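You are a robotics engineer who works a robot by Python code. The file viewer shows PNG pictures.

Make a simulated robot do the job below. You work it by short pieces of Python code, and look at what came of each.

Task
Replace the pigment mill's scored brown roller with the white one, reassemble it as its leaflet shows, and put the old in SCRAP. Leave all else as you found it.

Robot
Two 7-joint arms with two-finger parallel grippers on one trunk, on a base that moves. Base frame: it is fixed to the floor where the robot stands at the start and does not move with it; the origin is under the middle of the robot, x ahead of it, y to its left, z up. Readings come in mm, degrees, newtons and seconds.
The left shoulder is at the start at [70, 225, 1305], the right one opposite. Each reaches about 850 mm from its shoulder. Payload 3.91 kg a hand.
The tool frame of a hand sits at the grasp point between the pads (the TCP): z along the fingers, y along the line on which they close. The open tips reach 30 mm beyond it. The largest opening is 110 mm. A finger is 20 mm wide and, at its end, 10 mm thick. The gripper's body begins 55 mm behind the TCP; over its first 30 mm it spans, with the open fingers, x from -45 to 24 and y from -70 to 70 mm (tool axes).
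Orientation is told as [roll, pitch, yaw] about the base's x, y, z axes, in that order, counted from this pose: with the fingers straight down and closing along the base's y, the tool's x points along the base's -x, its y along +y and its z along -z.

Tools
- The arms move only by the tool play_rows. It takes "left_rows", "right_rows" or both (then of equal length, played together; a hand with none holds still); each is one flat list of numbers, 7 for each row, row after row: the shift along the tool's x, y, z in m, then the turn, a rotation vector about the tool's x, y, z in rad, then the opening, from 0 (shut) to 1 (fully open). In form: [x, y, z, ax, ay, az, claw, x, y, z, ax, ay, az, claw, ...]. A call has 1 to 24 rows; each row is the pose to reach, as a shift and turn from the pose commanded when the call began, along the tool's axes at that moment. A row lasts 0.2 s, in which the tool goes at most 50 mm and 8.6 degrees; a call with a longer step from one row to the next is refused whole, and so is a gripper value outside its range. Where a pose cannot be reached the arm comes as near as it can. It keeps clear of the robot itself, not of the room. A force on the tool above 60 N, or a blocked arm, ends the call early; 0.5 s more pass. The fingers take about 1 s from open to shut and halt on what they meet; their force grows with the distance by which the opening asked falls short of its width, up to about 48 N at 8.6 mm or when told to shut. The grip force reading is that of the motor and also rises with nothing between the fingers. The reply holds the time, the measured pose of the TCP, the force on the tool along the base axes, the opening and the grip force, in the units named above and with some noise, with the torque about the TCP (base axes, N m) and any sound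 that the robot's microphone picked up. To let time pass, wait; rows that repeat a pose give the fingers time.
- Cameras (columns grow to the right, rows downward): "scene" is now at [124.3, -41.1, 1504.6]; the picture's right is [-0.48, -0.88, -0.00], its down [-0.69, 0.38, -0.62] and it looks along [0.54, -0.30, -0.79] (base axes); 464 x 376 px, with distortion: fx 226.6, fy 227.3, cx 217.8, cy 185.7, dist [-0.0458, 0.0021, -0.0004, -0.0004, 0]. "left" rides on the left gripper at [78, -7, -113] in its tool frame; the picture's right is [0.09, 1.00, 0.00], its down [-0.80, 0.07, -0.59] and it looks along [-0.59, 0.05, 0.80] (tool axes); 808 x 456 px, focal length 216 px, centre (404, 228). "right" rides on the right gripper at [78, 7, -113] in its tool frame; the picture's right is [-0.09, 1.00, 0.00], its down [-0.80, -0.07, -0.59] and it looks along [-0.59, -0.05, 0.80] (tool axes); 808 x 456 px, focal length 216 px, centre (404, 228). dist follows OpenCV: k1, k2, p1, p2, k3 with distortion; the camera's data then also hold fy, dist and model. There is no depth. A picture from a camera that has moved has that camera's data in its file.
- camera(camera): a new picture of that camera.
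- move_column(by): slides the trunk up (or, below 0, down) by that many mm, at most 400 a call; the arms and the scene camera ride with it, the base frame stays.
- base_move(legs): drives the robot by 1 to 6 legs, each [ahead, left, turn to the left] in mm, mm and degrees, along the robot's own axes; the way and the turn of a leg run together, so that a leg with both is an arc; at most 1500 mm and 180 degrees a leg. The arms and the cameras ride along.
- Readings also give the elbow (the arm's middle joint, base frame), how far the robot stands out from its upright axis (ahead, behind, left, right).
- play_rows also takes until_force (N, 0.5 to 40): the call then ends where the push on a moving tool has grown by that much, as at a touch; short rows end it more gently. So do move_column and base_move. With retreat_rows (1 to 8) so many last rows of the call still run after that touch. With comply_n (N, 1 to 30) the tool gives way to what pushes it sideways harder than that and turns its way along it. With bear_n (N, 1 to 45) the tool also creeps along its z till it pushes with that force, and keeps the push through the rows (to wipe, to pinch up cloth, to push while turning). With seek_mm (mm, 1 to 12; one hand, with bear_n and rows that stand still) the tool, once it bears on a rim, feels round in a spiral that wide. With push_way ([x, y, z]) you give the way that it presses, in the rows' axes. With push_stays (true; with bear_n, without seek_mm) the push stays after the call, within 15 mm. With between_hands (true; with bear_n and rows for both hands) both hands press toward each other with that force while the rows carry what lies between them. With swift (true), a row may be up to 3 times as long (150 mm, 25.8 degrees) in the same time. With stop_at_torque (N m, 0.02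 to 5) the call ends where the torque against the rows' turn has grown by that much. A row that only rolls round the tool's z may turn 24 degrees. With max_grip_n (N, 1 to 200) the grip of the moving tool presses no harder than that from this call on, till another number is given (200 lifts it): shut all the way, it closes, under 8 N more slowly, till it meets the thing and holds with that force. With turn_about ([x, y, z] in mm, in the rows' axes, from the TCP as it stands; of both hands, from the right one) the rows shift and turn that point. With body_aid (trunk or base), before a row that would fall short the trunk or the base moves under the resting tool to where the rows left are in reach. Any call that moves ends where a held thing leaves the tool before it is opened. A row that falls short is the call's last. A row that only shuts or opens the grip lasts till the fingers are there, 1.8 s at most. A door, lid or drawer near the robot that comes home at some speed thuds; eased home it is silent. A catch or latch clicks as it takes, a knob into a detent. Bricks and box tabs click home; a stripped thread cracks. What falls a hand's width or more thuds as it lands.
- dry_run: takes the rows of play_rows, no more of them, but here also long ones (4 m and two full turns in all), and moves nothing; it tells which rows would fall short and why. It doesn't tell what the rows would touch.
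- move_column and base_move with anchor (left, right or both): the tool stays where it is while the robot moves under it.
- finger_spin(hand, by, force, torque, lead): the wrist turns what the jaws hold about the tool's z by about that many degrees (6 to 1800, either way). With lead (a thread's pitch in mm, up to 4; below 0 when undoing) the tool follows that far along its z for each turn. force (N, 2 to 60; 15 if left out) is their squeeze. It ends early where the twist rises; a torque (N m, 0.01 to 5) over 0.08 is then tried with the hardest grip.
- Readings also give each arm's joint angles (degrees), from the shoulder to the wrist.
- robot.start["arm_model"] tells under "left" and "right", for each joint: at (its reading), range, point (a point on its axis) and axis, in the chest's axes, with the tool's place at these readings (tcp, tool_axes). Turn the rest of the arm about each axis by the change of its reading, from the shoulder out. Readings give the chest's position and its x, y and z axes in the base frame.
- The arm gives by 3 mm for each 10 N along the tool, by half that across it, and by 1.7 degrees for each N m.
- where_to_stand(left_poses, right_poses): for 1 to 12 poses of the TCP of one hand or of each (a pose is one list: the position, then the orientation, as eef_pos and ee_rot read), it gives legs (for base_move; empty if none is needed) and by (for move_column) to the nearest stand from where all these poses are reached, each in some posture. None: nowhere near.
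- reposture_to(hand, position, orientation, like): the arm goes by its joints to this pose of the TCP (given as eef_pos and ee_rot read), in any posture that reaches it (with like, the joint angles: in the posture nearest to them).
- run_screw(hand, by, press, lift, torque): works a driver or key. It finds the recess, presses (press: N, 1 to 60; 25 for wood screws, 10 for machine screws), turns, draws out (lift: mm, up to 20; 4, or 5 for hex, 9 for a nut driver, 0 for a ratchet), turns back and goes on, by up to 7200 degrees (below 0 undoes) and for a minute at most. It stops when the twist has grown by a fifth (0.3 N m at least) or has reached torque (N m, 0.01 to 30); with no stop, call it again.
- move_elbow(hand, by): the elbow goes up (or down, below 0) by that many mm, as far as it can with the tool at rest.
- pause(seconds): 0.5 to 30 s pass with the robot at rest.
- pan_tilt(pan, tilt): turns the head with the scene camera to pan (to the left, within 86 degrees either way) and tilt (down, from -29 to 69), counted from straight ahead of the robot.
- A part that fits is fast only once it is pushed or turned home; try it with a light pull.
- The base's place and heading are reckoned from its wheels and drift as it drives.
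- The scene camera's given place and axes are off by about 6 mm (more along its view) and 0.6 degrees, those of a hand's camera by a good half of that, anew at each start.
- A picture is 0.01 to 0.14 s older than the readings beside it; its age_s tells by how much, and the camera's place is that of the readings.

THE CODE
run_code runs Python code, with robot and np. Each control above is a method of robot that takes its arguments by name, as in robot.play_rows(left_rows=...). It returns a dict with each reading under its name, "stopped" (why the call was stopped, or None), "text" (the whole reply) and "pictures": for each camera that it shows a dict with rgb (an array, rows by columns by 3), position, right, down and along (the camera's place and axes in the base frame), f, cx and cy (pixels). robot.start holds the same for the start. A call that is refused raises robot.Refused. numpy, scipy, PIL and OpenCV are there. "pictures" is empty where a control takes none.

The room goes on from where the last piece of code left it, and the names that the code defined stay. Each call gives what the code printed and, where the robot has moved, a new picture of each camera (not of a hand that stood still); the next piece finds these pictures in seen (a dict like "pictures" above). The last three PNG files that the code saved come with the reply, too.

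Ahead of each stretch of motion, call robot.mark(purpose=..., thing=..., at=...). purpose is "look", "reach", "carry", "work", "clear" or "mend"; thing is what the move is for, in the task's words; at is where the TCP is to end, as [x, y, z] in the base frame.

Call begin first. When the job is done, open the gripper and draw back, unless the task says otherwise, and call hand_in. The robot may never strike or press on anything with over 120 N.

Request:
begin()

```text
The code runs in /workdir/runs/start0.
t: 0.0
left_eef_pos: [511.8, -31.2, 1247.0]
left_ee_rot: [-0.1, 0.0, 0.0]
left_force: [-0.1, -0.2, -0.2]
left_torque: [0.0, -0.02, -0.02]
left_width: 110.0
left_grasp_force: 0.0
left_joint angles: [131.1, -4.0, -114.9, 66.8, -83.6, 47.9, 154.2]
left_elbow: [300.4, 187.4, 1494.1]
right_eef_pos: [319.3, -356.6, 1146.3]
right_ee_rot: [0.2, -0.1, -0.1]
right_force: [-0.1, -0.2, 0.1]
right_torque: [0.0, 0.02, 0.02]
right_width: 109.9
right_grasp_force: 0.1
right_joint angles: [12.5, 114.2, 0.6, 134.1, -82.4, 26.3, 133.5]
right_elbow: [60.4, -500.4, 1428.4]
trunk travel left (down, up): [-800.0, 140.0]
robot x, y, heading: [1.1, -0.8, 0.2]
stands out: [563.0, 265.0, 282.0, 582.0]
chest position: [5.0, -1.9, 1305.1]
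chest axes: [[1.0, 0.0, -0.0034], [0.0, 1.0, 0.002], [0.0034, -0.002, 1.0]]
head pan, tilt: [-28.8, 51.7]
at 0 s; pictures: scene, right, left
```

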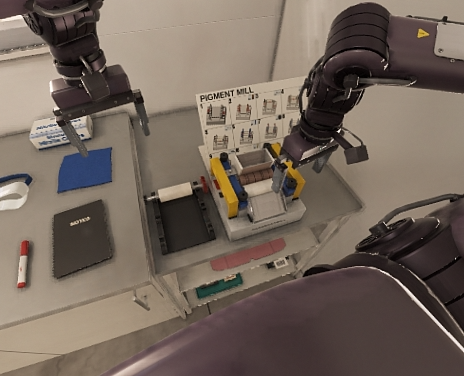

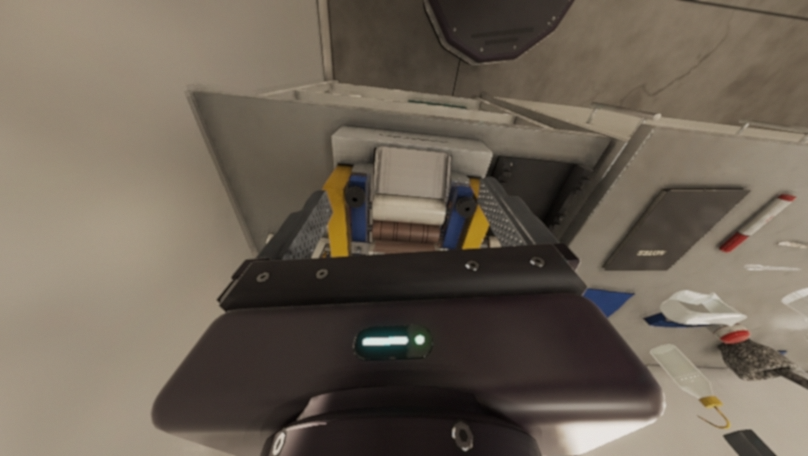

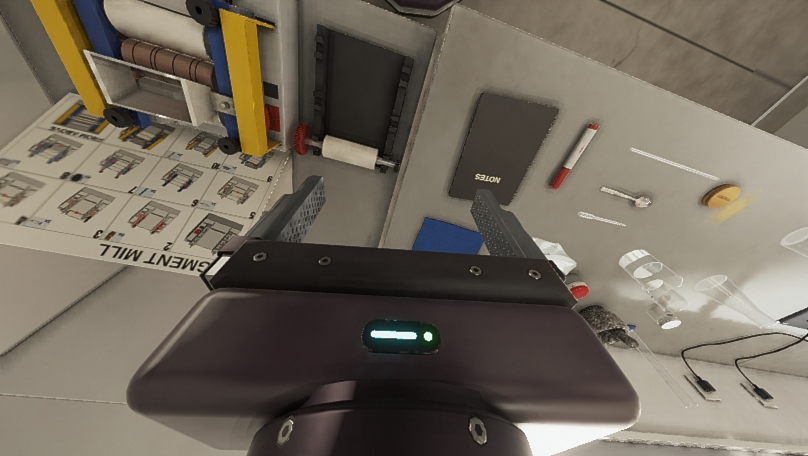

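```python
from PIL import Image
import cv2, json
print(robot.start.keys())
for k,v in robot.start['pictures'].items():
    print(k,{a:(b if a!='rgb' else b.shape) for a,b in v.items()})
print(robot.start['arm_model'])
def sv(rgb,name,box=None,s=3,rot=False):
    im=Image.fromarray(rgb)
    if box: im=im.crop(box)
    im=im.resize((int(im.width*s),int(im.height*s)),Image.LANCZOS)
    if rot: im=im.rotate(180)
    im.save(name)
P=robot.start['pictures']
sv(P['scene']['rgb'],'a.png',(130,60,380,320),5)
sv(P['left']['rgb'],'b.png',(0,0,420,290),3.5,True)
sv(P['right']['rgb'],'c.png',(280,90,620,270),4,True)
```

```text
dict_keys(['stopped', 'text', 't', 'left_eef_pos', 'left_ee_rot', 'left_force', 'left_torque', 'left_width', 'left_grasp_force', 'left_joint angles', 'left_elbow', 'right_eef_pos', 'right_ee_rot', 'right_force', 'right_torque', 'right_width', 'right_grasp_force', 'right_joint angles', 'right_elbow', 'trunk travel left (down, up)', 'robot x, y, heading', 'stands out', 'chest position', 'chest axes', 'head pan, tilt', 'pictures', 'arm_model'])
scene {'position': array([ 124.3,  -41.1, 1504.6]), 'right': array([-4.824e-01, -8.760e-01, -2.000e-04]), 'down': array([-0.6893,  0.3797, -0.617 ]), 'along': array([ 0.5405, -0.2975, -0.787 ]), 'f': 226.6, 'cx': 217.8, 'cy': 185.7, 'fy': 227.3, 'dist': array([-0.0458,  0.0021, -0.0004, -0.0004,  0.    ]), 'model': 'radial', 'age_s': 0.031, 'rgb': (376, 464, 3)}
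right {'position': array([ 238.8, -349.3, 1260. ]), 'right': array([0.0896, 0.996 , 0.0014]), 'down': array([ 0.8018, -0.073 ,  0.5931]), 'along': array([ 0.5908, -0.052 , -0.8051]), 'f': 216.4, 'cx': 404.0, 'cy': 228.0, 'age_s': 0.034, 'rgb': (456, 808, 3)}
left {'position': array([ 434.7,  -40.2, 1360. ]), 'right': array([-0.0873,  0.9961,  0.001 ]), 'down': array([0.8006, 0.0696, 0.5952]), 'along': array([ 0.5928,  0.0527, -0.8036]), 'f': 216.4, 'cx': 404.0, 'cy': 228.0, 'age_s': 0.042, 'rgb': (456, 808, 3)}
{'left': {'at': [131.07, -4.03, -114.87, 66.8, -83.65, 47.94, 154.23], 'range': [[-66.0, 170.0], [-23.0, 147.0], [-147.0, 147.0], [2.0, 144.0], [-84.0, 84.0], [-115.0, 115.0], [-172.0, 172.0]], 'point': [[65.6, 157.7, 0.1], [65.6, 227.7, 0.0], [133.1, 221.4, 59.2], [295.2, 188.8, 190.2], [451.4, -50.3, 185.7], [501.9, -26.3, 135.7], [502.2, -26.4, 80.7]], 'axis': [[0.0, -1.0, 0.002], [-0.6595, 0.0015, 0.7517], [-0.7498, 0.069, -0.658], [0.6206, 0.4181, -0.6633], [-0.5988, -0.2935, -0.7452], [-0.4345, 0.9007, -0.0056], [-0.0061, 0.0032, 1.0]], 'slides': [False, False, False, False, False, False, False], 'tcp': [503.0, -26.9, -54.3], 'tool_axes': [[-1.0, 0.0003, -0.0061], [0.0003, 1.0, -0.0032], [0.0061, -0.0032, -1.0]]}, 'right': {'at': [12.5, 114.21, 0.59, 134.12, -82.38, 26.28, 133.51], 'range': [[-66.0, 170.0], [-23.0, 147.0], [-147.0, 147.0], [2.0, 144.0], [-84.0, 84.0], [-115.0, 115.0], [-172.0, 172.0]], 'point': [[65.6, -152.3, 0.7], [65.6, -222.3, 0.9], [57.5, -304.4, 37.0], [58.1, -495.6, 126.0], [287.4, -326.9, 102.0], [310.6, -351.2, 34.9], [310.9, -351.3, -20.0]], 'axis': [[0.0, -1.0, 0.002], [-0.9756, -0.0004, -0.2197], [-0.0901, -0.9113, 0.4019], [-0.2103, 0.4118, 0.8867], [0.6131, -0.6509, 0.4477], [0.7269, 0.6868, 0.003], [0.0061, -0.002, -1.0]], 'slides':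 [False, False, False, False, False, False, False], 'tcp': [311.7, -351.5, -155.0], 'tool_axes': [[-1.0, 0.0024, -0.0061], [0.0025, 1.0, -0.002], [0.0061, -0.002, -1.0]]}}
at 0 s; pictures: a.png, b.png, c.png
```

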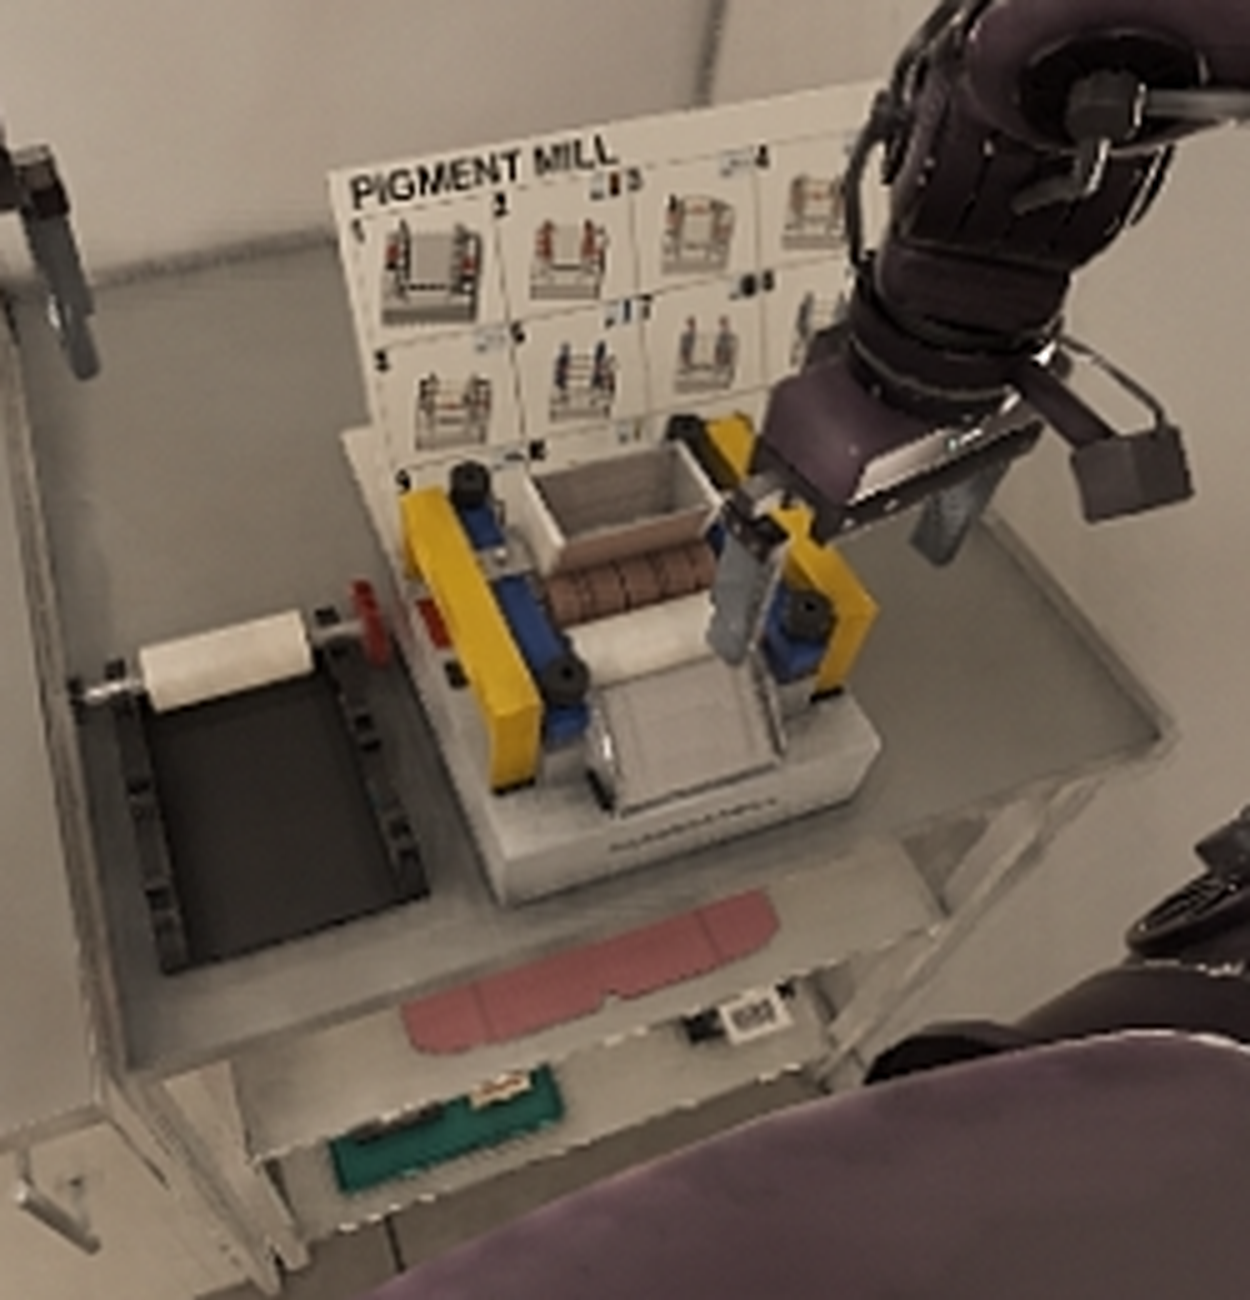

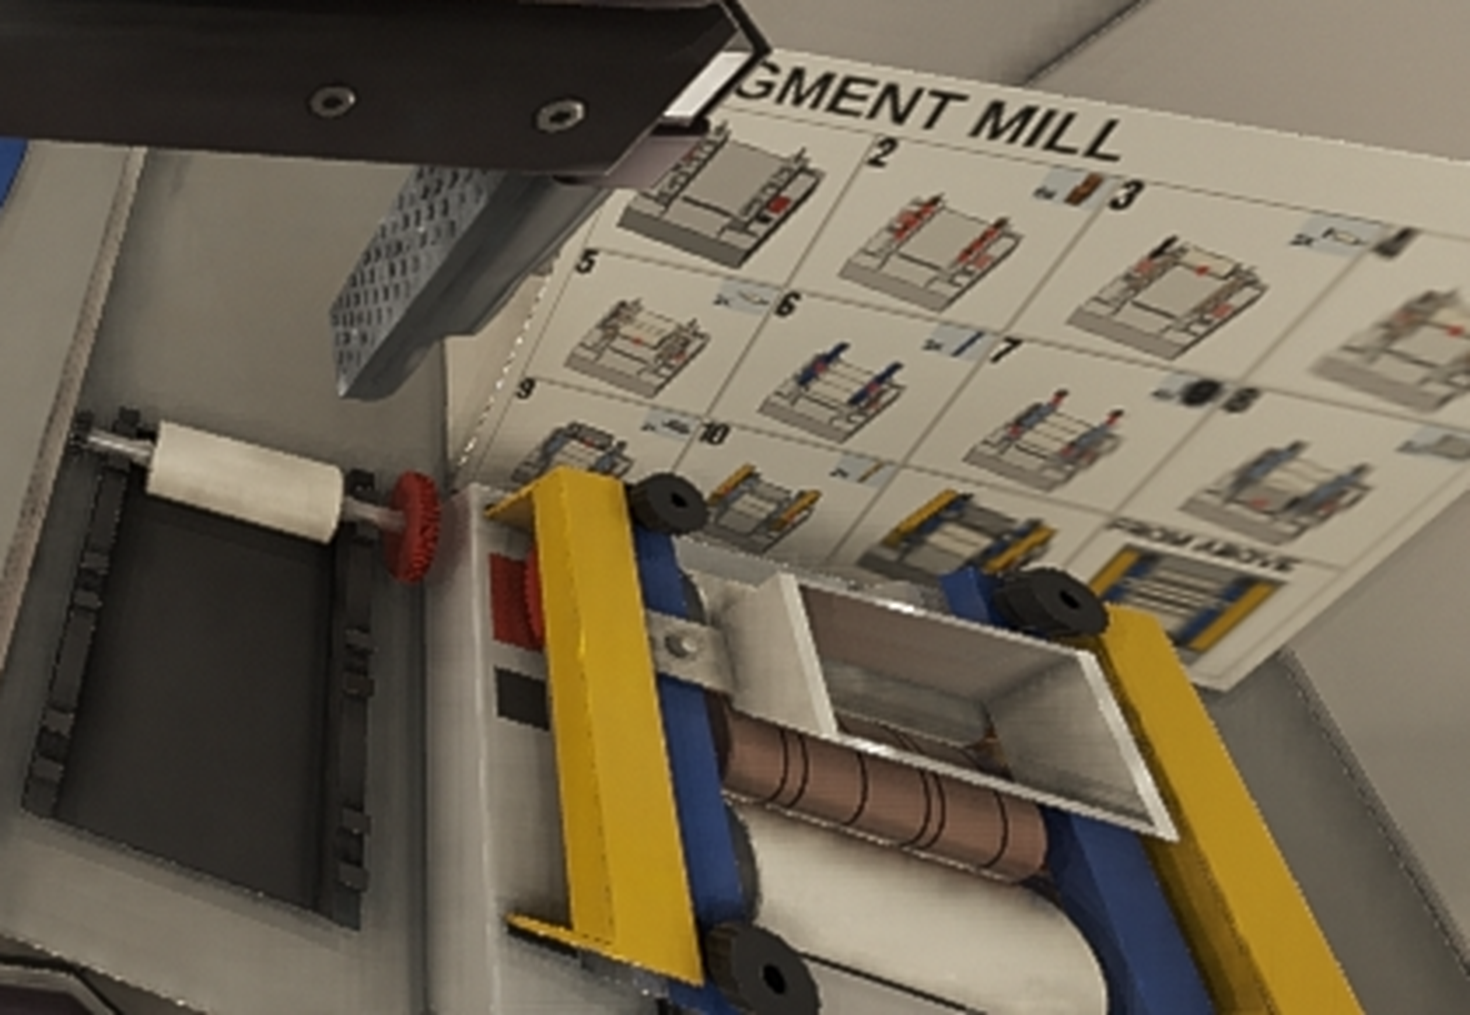

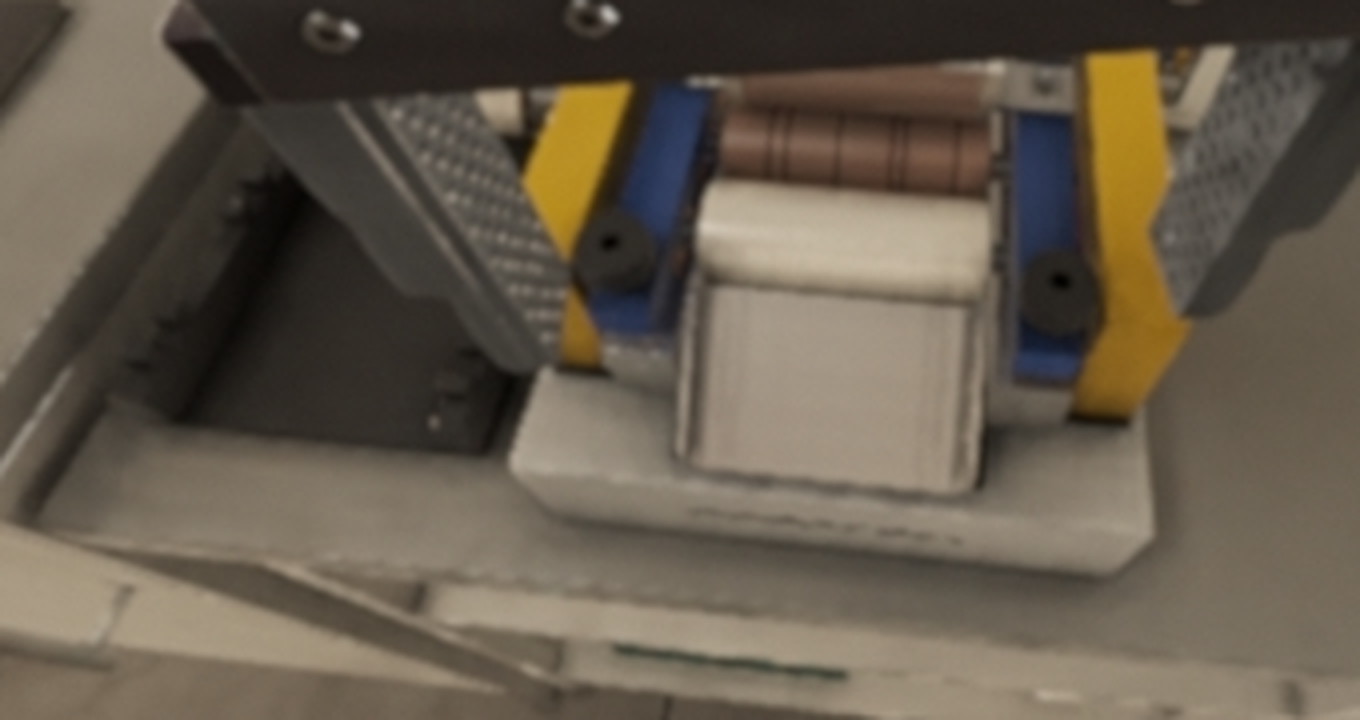

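```python
from scipy.spatial.transform import Rotation as Rot
def ray(p,u,v):
    fy=p.get('fy',p['f'])
    if 'dist' in p and p['dist'] is not None:
        K=np.array([[p['f'],0,p['cx']],[0,fy,p['cy']],[0,0,1.]])
        x,y=cv2.undistortPoints(np.array([[[u,v]]],float),K,np.array(p['dist'],float))[0,0]
    else:
        x=(u-p['cx'])/p['f']; y=(v-p['cy'])/fy
    d=x*np.array(p['right'])+y*np.array(p['down'])+np.array(p['along'])
    return np.array(p['position'],float),d/np.linalg.norm(d)
def proj(p,X):
    X=np.atleast_2d(np.array(X,float))-np.array(p['position'])
    c=np.stack([X@p['right'],X@p['down'],X@p['along']],1)
    x=c[:,0]/c[:,2]; y=c[:,1]/c[:,2]
    if 'dist' in p and p['dist'] is not None:
        k1,k2,p1,p2,k3=p['dist']; r2=x*x+y*y; f=1+k1*r2+k2*r2**2+k3*r2**3
        x,y=x*f+2*p1*x*y+p2*(r2+2*x*x), y*f+p1*(r2+2*y*y)+2*p2*x*y
    return np.stack([x*p['f']+p['cx'],y*p.get('fy',p['f'])+p['cy']],1)
def tri(*obs):
    A=np.zeros((3,3));b=np.zeros(3);R=[]
    for p,u,v in obs:
        o,d=ray(p,u,v);M=np.eye(3)-np.outer(d,d);A+=M;b+=M@o;R.append((o,M))
    X=np.linalg.solve(A,b)
    return X.round(1),[round(float(np.linalg.norm(M@(X-o))),1) for o,M in R]
def onz(p,u,v,z):
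    o,d=ray(p,u,v);return (o+d*(z-o[2])/d[2]).round(1)
def crop(p,name,box,s=4,rot=False,grid=20,gain=1.0,gamma=1.0):
    rgb=p['rgb'] if isinstance(p,dict) else p
    x0,y0,x1,y1=box
    a=rgb[y0:y1,x0:x1].astype(np.float32)/255
    a=(np.clip(a*gain,0,1)**gamma*255).astype(np.uint8)
    a=cv2.resize(a,None,fx=s,fy=s,interpolation=cv2.INTER_CUBIC)
    if rot: a=a[::-1,::-1].copy()
    H,W=a.shape[:2]
    if grid:
        for x in range((x0//grid+1)*grid,x1,grid):
            X=int((x-x0+.5)*s); X=W-1-X if rot else X
            cv2.line(a,(X,0),(X,8),(0,255,255),1);cv2.putText(a,str(x),(X-12,20),0,.4,(0,255,255),1)
            for y in range((y0//grid+1)*grid,y1,grid):
                Y=int((y-y0+.5)*s); Y=H-1-Y if rot else Y
                cv2.circle(a,(X,Y),1,(0,255,255),-1)
        for y in range((y0//grid+1)*grid,y1,grid):
            Y=int((y-y0+.5)*s); Y=H-1-Y if rot else Y
            cv2.line(a,(0,Y),(8,Y),(0,255,255),1);cv2.putText(a,str(y),(10,Y+4),0,.4,(0,255,255),1)
    Image.fromarray(a).save(name)
def avg(cam,n=6):
    ps=[robot.camera(camera=cam)['pictures'][cam] for _ in range(n)]
    p=dict(ps[-1]); p['rgb']=np.mean([q['rgb'].astype(float) for q in ps],0).round().astype(np.uint8)
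    for k in ('position','right','down','along'): p[k]=np.mean([q[k] for q in ps],0)
    return p
S0=avg('scene');L0=avg('left');R0=avg('right')
crop(S0,'a.png',(130,110,380,310),6,gamma=.8)
crop(L0,'b.png',(0,0,440,280),3.5,gamma=.8)
crop(R0,'c.png',(170,60,680,280),3,gamma=.8)
```

```text
at 0 s; pictures: a.png, b.png, c.png
```

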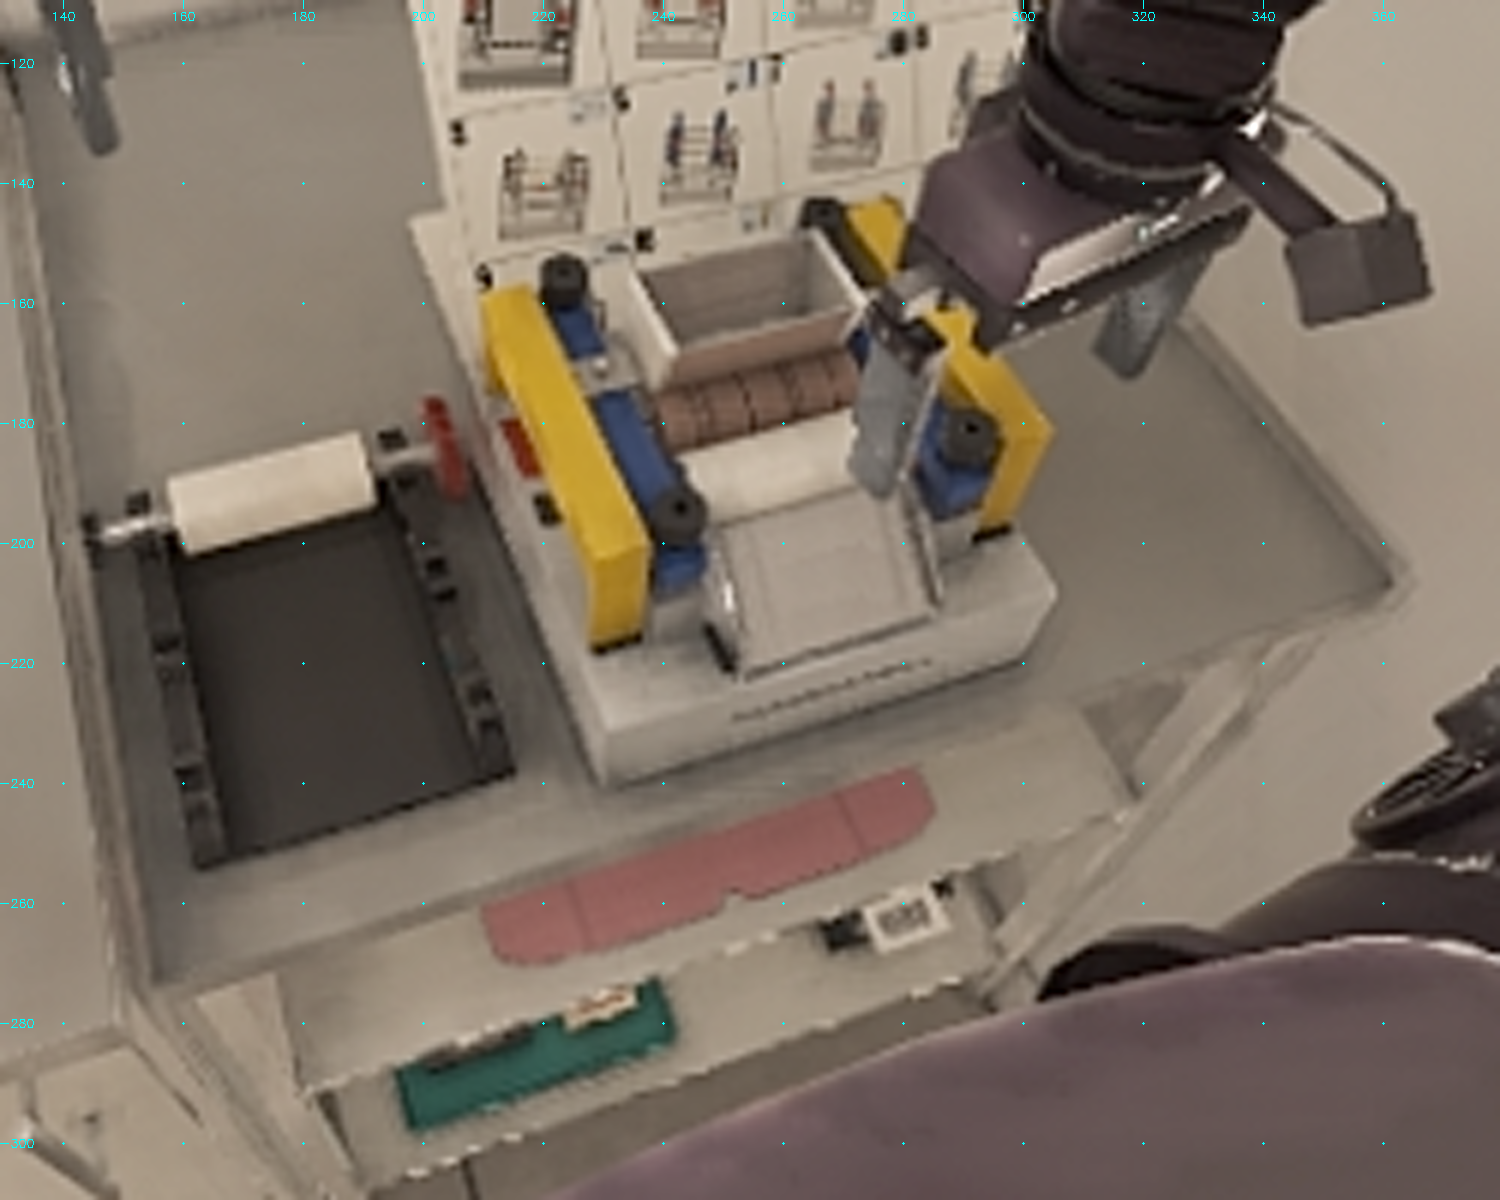

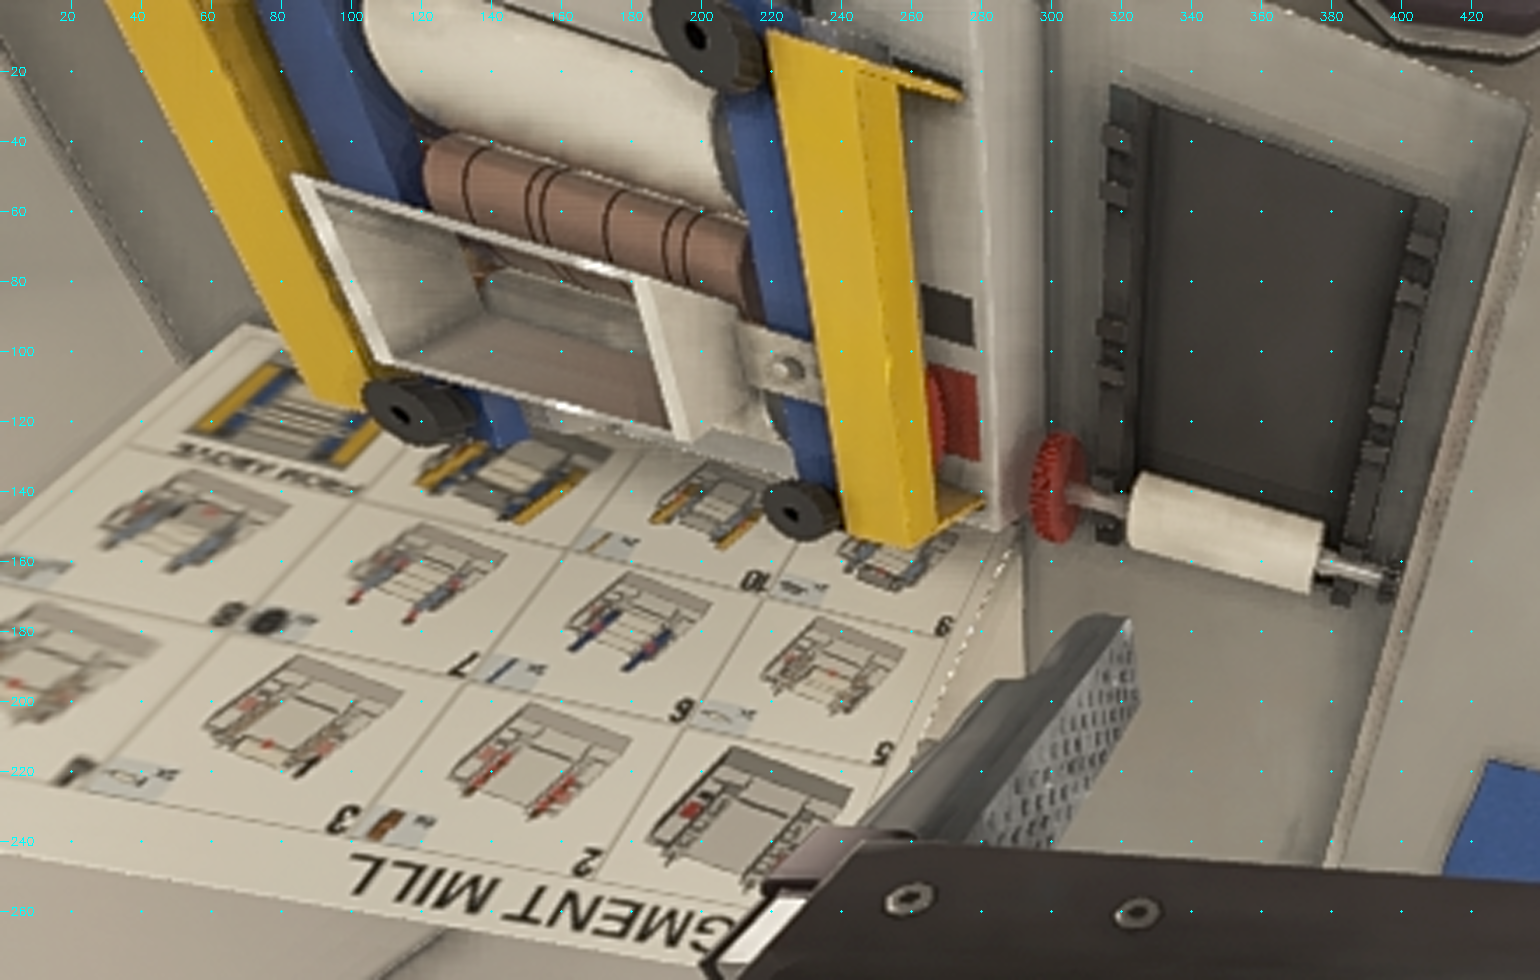

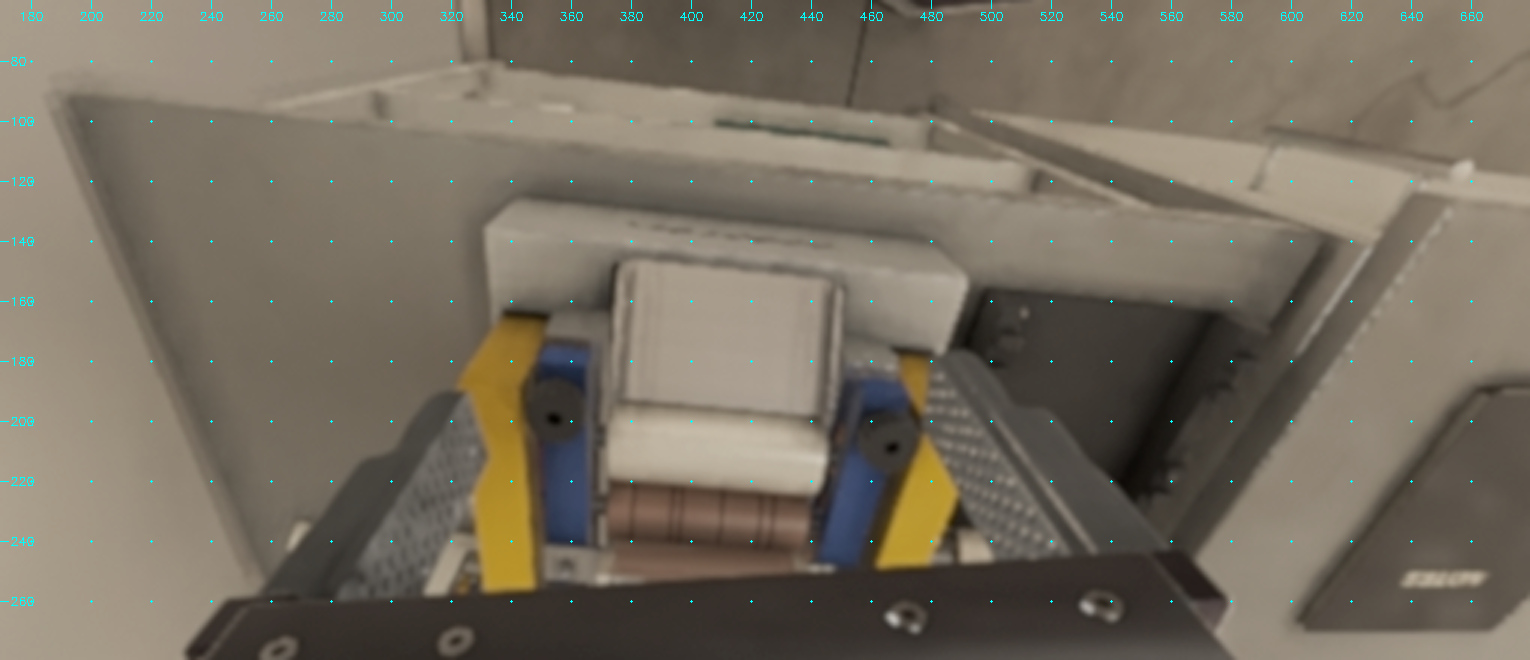

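```python
print('FL',tri((S0,243,193.5),(L0,198.5,10),(R0,467,208.5)))
print('FR',tri((S0,291.3,181),(R0,354,199)))
print('BL',tri((S0,223.3,154.5),(L0,226,146.3)))
print('BR',tri((S0,266.5,144.5),(L0,113.5,117.5)))
print('pin L',tri((S0,229.3,170.3),(L0,224.5,105)))
print('hopper FL',tri((S0,241.8,168.3),(L0,182.5,79)))
print('hopper BL',tri((S0,233.5,155),(L0,195,125)))
print('hopper BR',tri((S0,265.7,147.5),(L0,107.5,103)))
print('hopper FR',tri((S0,273.5,160.5),(L0,84,50)))
print('base FL top',tri((S0,229.5,232),(R0,492,151)))
print('base FR top',tri((S0,305.5,208.5),(R0,331,136)))
print('base FR bot',tri((S0,300,219.5),(R0,342,126)))
print('base FL bot',tri((S0,230.5,240),(R0,481,141)))
print('cart FR',tri((S0,361.5,206.5),(R0,191,91)))
print('cart FL',tri((S0,155.5,273.5),(L0,432,32),(R0,612,138)))
print('rack FL',tri((S0,162,254),(L0,413,58)))
print('rack FR',tri((S0,215,238),(L0,318,24),(R0,499,156)))
print('new gear',tri((S0,203.7,184.5),(L0,302,139)))
print('notes corner',tri((S0,113,257),(L0,484,91),(R0,664,189)))
print('leaflet TL',tri((S0,213,77.5+0),(L0,200,273)))
print(robot.start['text'])
```

```text
FL (array([ 402.6, -276.8, 1010.5]), [5.1, 2.6, 4.7])
FR (array([ 384.8, -433.4,  988.8]), [3.8, 3.8])
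BL (array([ 551.7, -296.3, 1024.9]), [1.7, 1.7])
BR (array([ 525.1, -437.7, 1024.6]), [1.2, 1.2])
pin L (array([ 498.2, -286.4, 1011.2]), [1.7, 1.7])
hopper FL (array([ 468.9, -308.6, 1036.2]), [1.8, 1.8])
hopper BL (array([ 519.8, -312. , 1043.2]), [2.1, 2.1])
hopper BR (array([ 503.8, -416.1, 1038.8]), [1.5, 1.5])
hopper FR (array([ 449.6, -404.6, 1038. ]), [2.2, 2.2])
base FL top (array([ 364.4, -215.4,  904.8]), [5.7, 5.7])
base FR top (array([ 318.6, -468. ,  903.1]), [5.9, 5.9])
base FR bot (array([ 315.5, -464. ,  843.5]), [5.1, 5.1])
base FL bot (array([ 360.9, -219.2,  854.7]), [5.2, 5.2])
cart FR (array([ 240.3, -647.6,  894.1]), [6.2, 6.2])
cart FL (array([377.6,  12.1, 853.6]), [7.0, 8.1, 5.8])
rack FL (array([419.3, -21.7, 868.4]), [3.2, 3.2])
rack FR (array([ 388.3, -184.5,  861.1]), [7.0, 4.9, 4.6])
new gear (array([ 566.7, -231.8,  902.5]), [2.5, 2.5])
notes corner (array([455.9, 102.9, 905.8]), [2.1, 1.9, 1.4])
leaflet TL (array([ 732.8, -352.7, 1143.3]), [22.8, 22.8])
t: 0.0
left_eef_pos: [511.8, -31.2, 1247.0]
left_ee_rot: [-0.1, 0.0, 0.0]
left_force: [-0.1, -0.2, -0.2]
left_torque: [0.0, -0.02, -0.02]
left_width: 110.0
left_grasp_force: 0.0
left_joint angles: [131.1, -4.0, -114.9, 66.8, -83.6, 47.9, 154.2]
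left_elbow: [300.4, 187.4, 1494.1]
right_eef_pos: [319.3, -356.6, 1146.3]
right_ee_rot: [0.2, -0.1, -0.1]
right_force: [-0.1, -0.2, 0.1]
right_torque: [0.0, 0.02, 0.02]
right_width: 109.9
right_grasp_force: 0.1
right_joint angles: [12.5, 114.2, 0.6, 134.1, -82.4, 26.3, 133.5]
right_elbow: [60.4, -500.4, 1428.4]
trunk travel left (down, up): [-800.0, 140.0]
robot x, y, heading: [1.1, -0.8, 0.2]
stands out: [563.0, 265.0, 282.0, 582.0]
chest position: [5.0, -1.9, 1305.1]
chest axes: [[1.0, 0.0, -0.0034], [0.0, 1.0, 0.002], [0.0034, -0.002, 1.0]]
head pan, tilt: [-28.8, 51.7]
at 0 s; pictures: none, as the robot has not moved
```

```python
robot.mark(purpose="look",thing="SCRAP",at=[511.8,-31.2,1247.0])
r=robot.pan_tilt(pan=35,tilt=40)
S1=avg('scene')
crop(S1,'a.png',(0,0,464,376),3,gamma=.8,grid=40)
crop(S0,'b.png',(180,230,310,310),10,gamma=.8)
crop(L0,'c.png',(420,0,808,456),3,gamma=.8,rot=True,grid=40)
```

```text
at 2 s; pictures: scene, a.png, b.png, c.png
```

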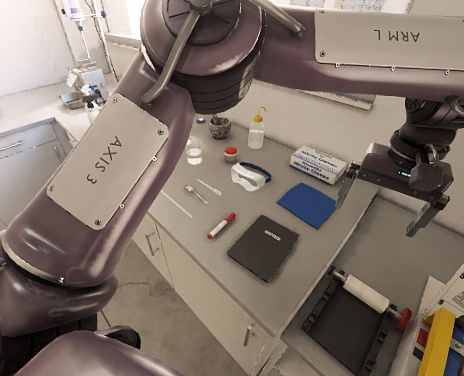

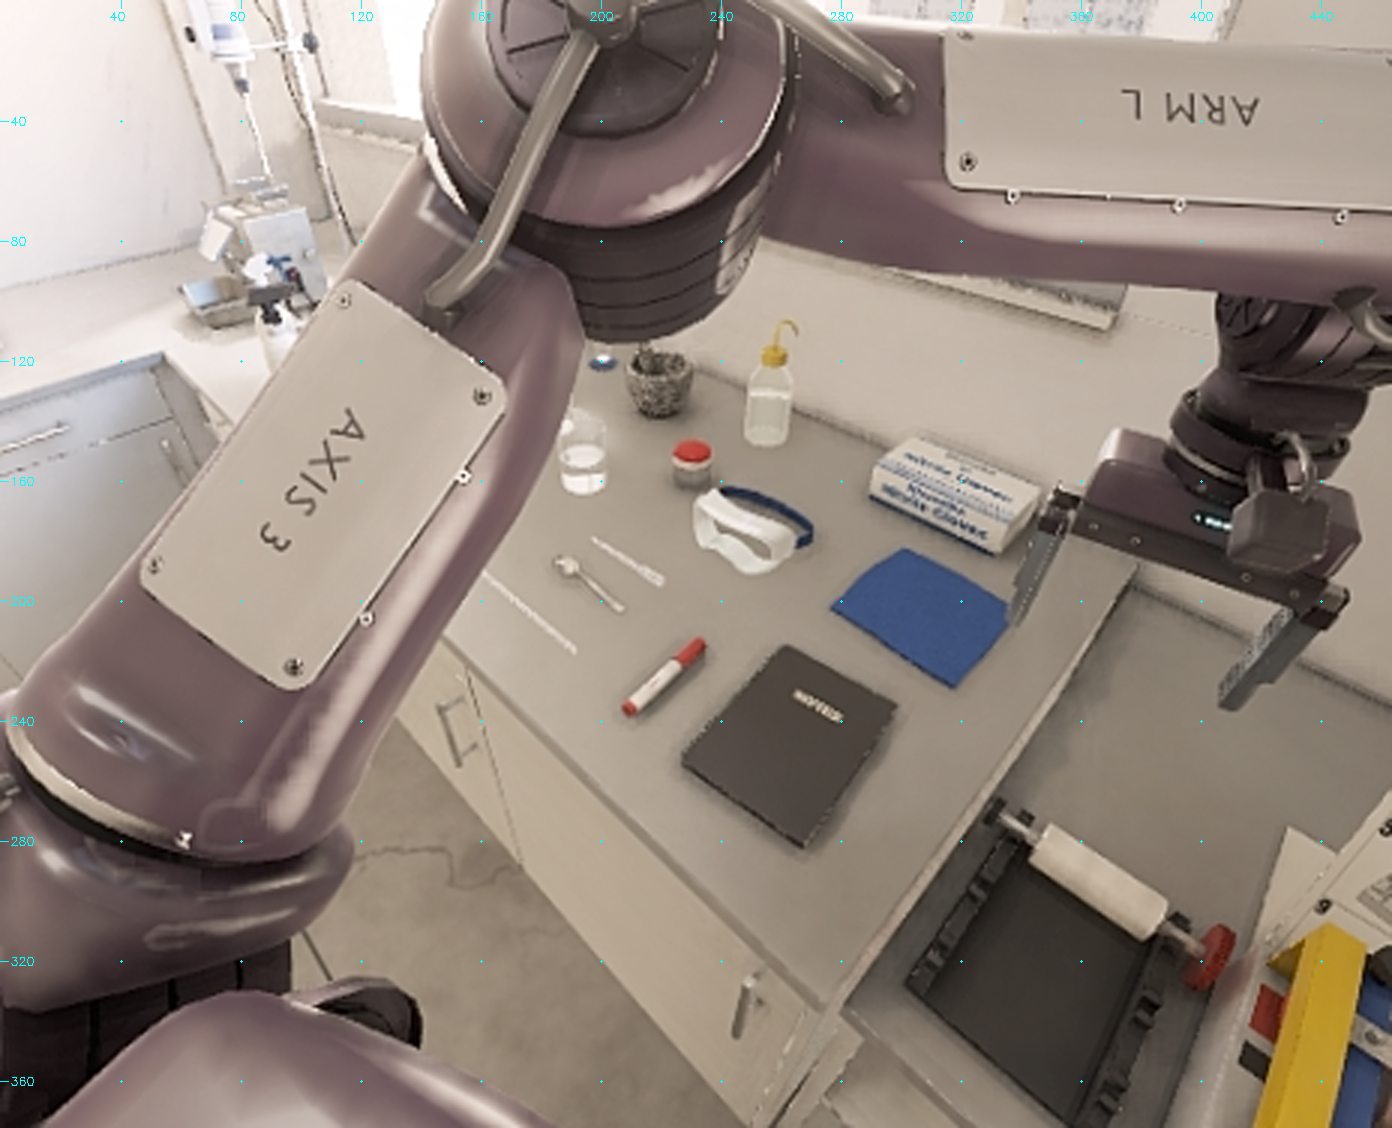

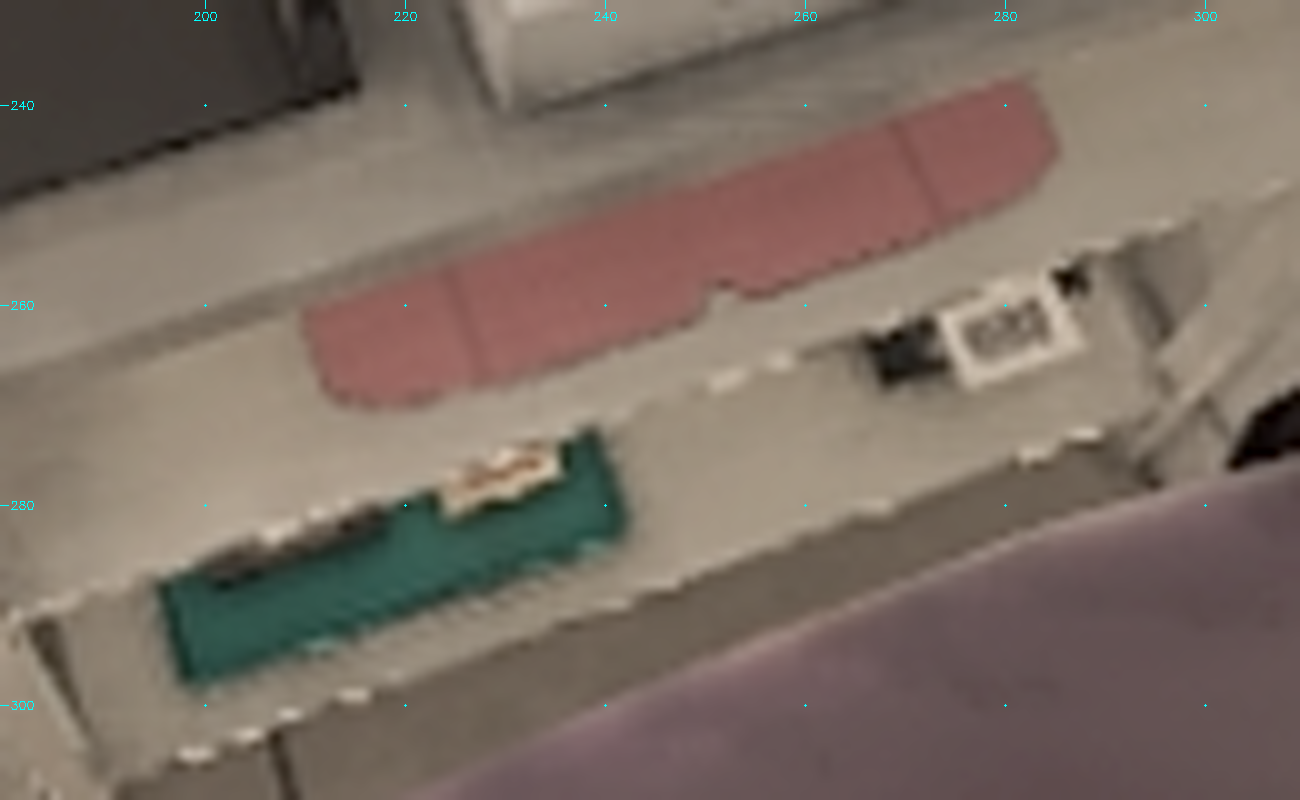

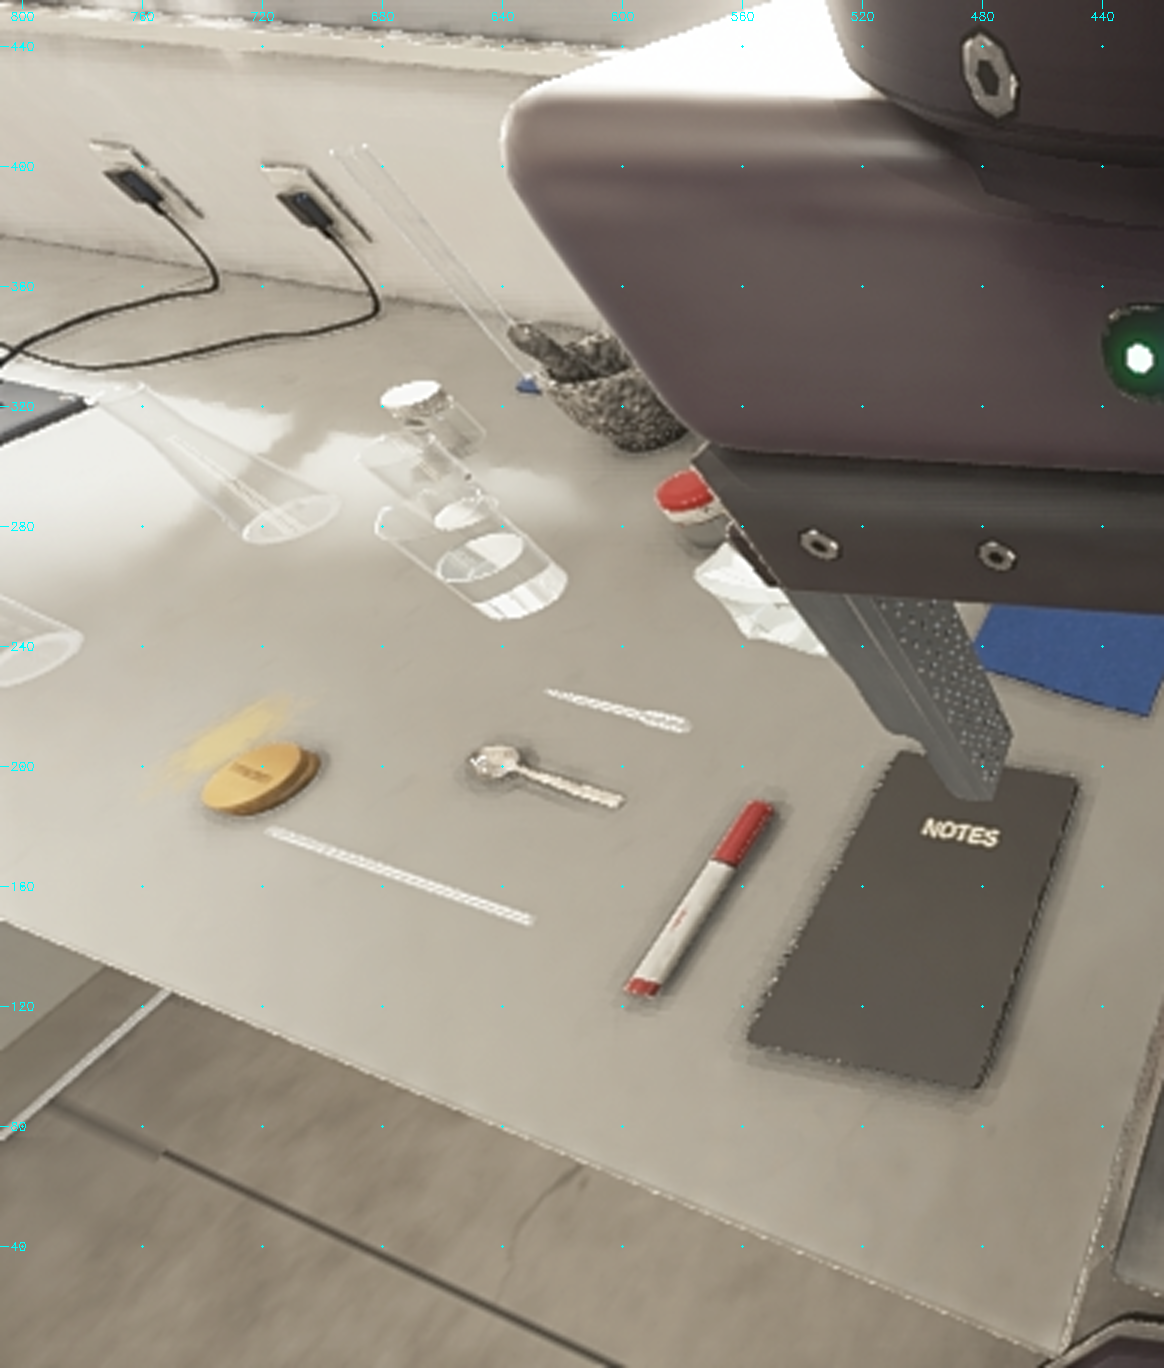

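```python
r=robot.pan_tilt(pan=-55,tilt=42)
S2=avg('scene')
crop(S2,'a.png',(0,0,464,376),3,gamma=.8,grid=40)
print(onz(R0,270,238,865),onz(R0,255,255,865),onz(L0,52,103,865),onz(L0,70,92,865),onz(L0,292,155,865))
crop(R0,'b.png',(230,200,370,300),8,gamma=.8,rot=True)
```

```text
[ 529.2 -690.3  865. ] [ 578.3 -752.3  865. ] [ 552.  -732.8  865. ] [ 528.9 -681.8  865. ] [ 615.9 -279.8  865. ]
at 4 s; pictures: scene, a.png, b.png
```

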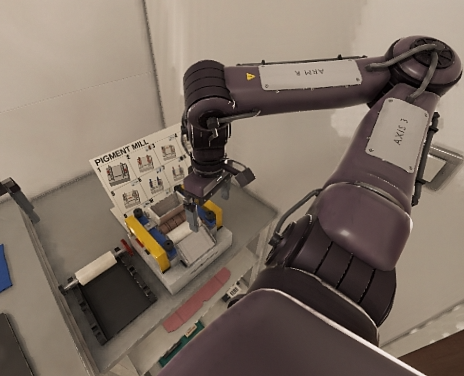

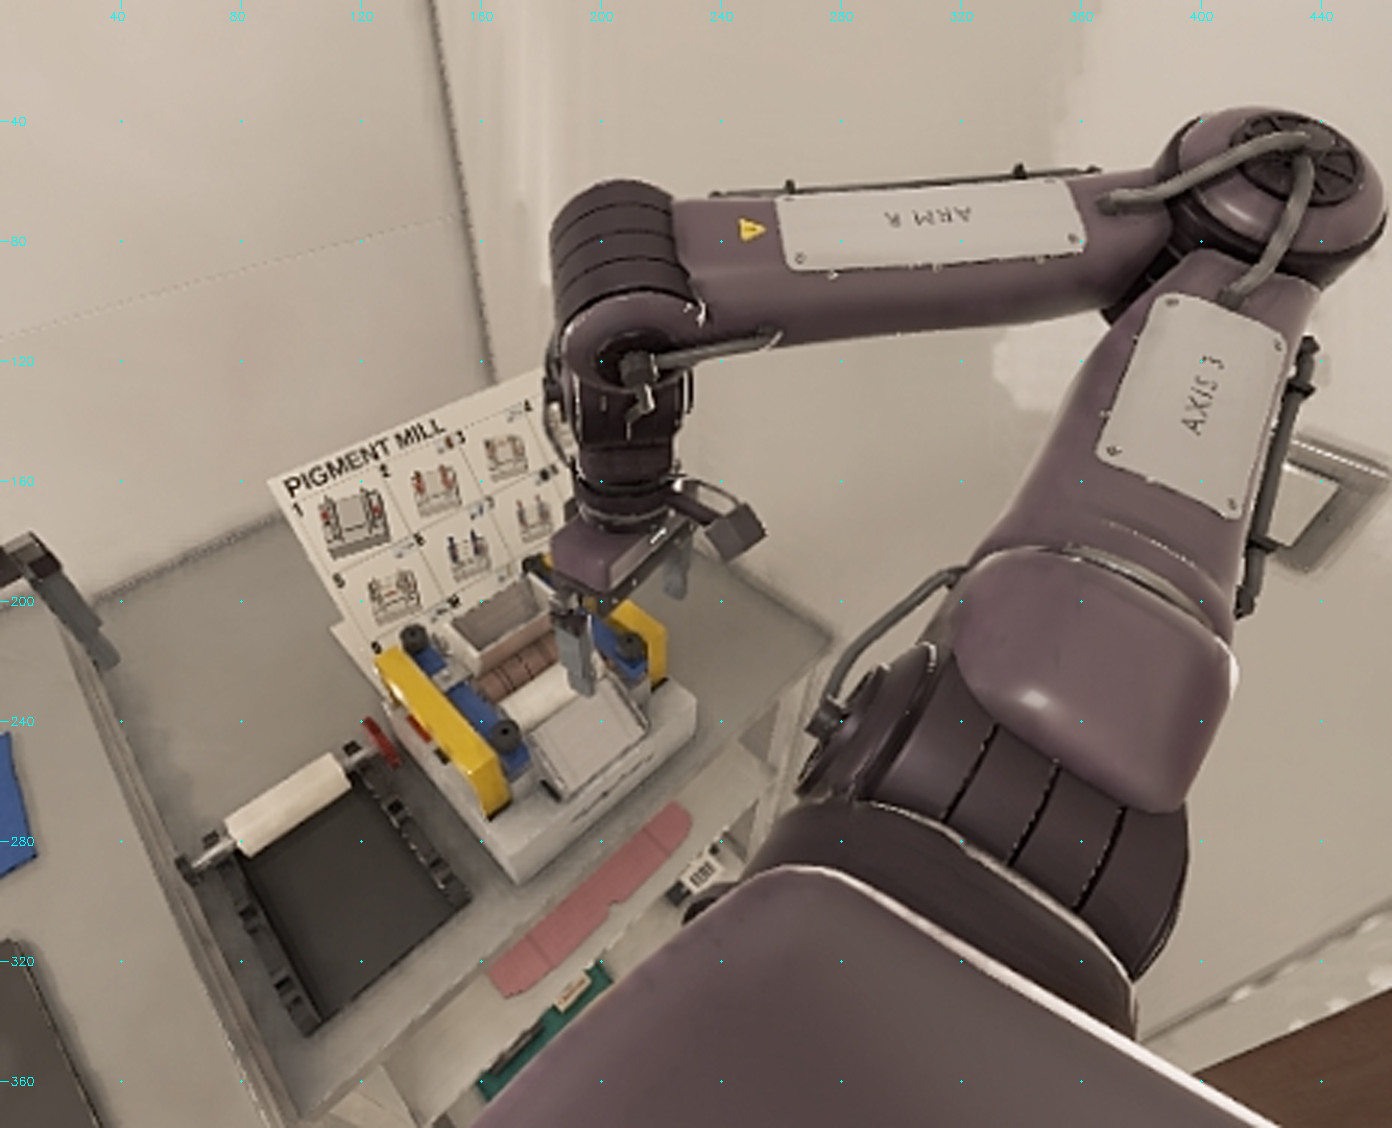

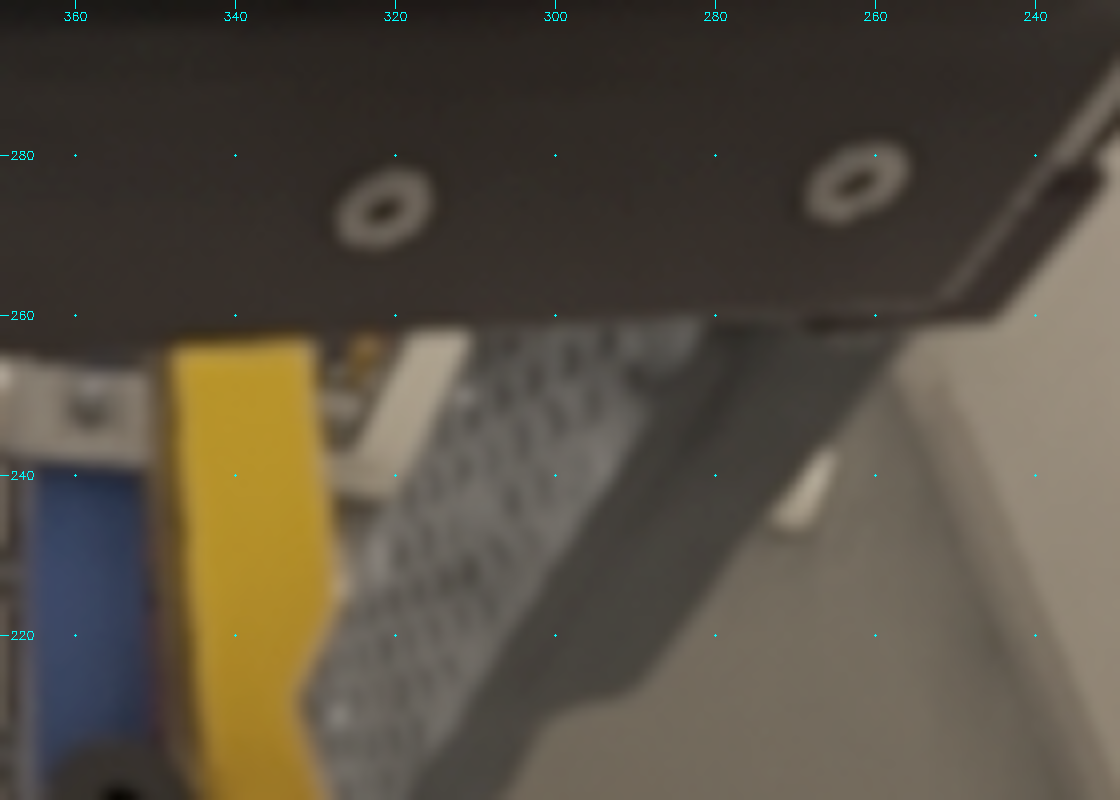

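```python
r=robot.pan_tilt(pan=86,tilt=35)
S3=avg('scene')
crop(S3,'a.png',(0,0,464,376),3,gamma=.8,grid=40)
crop(R0,'b.png',(0,0,808,456),2,gamma=.7,rot=True,grid=0)
crop(L0,'c.png',(0,0,808,456),2,gamma=.8,rot=True,grid=0)
```

```text
at 6 s; pictures: scene, a.png, b.png, c.png
```

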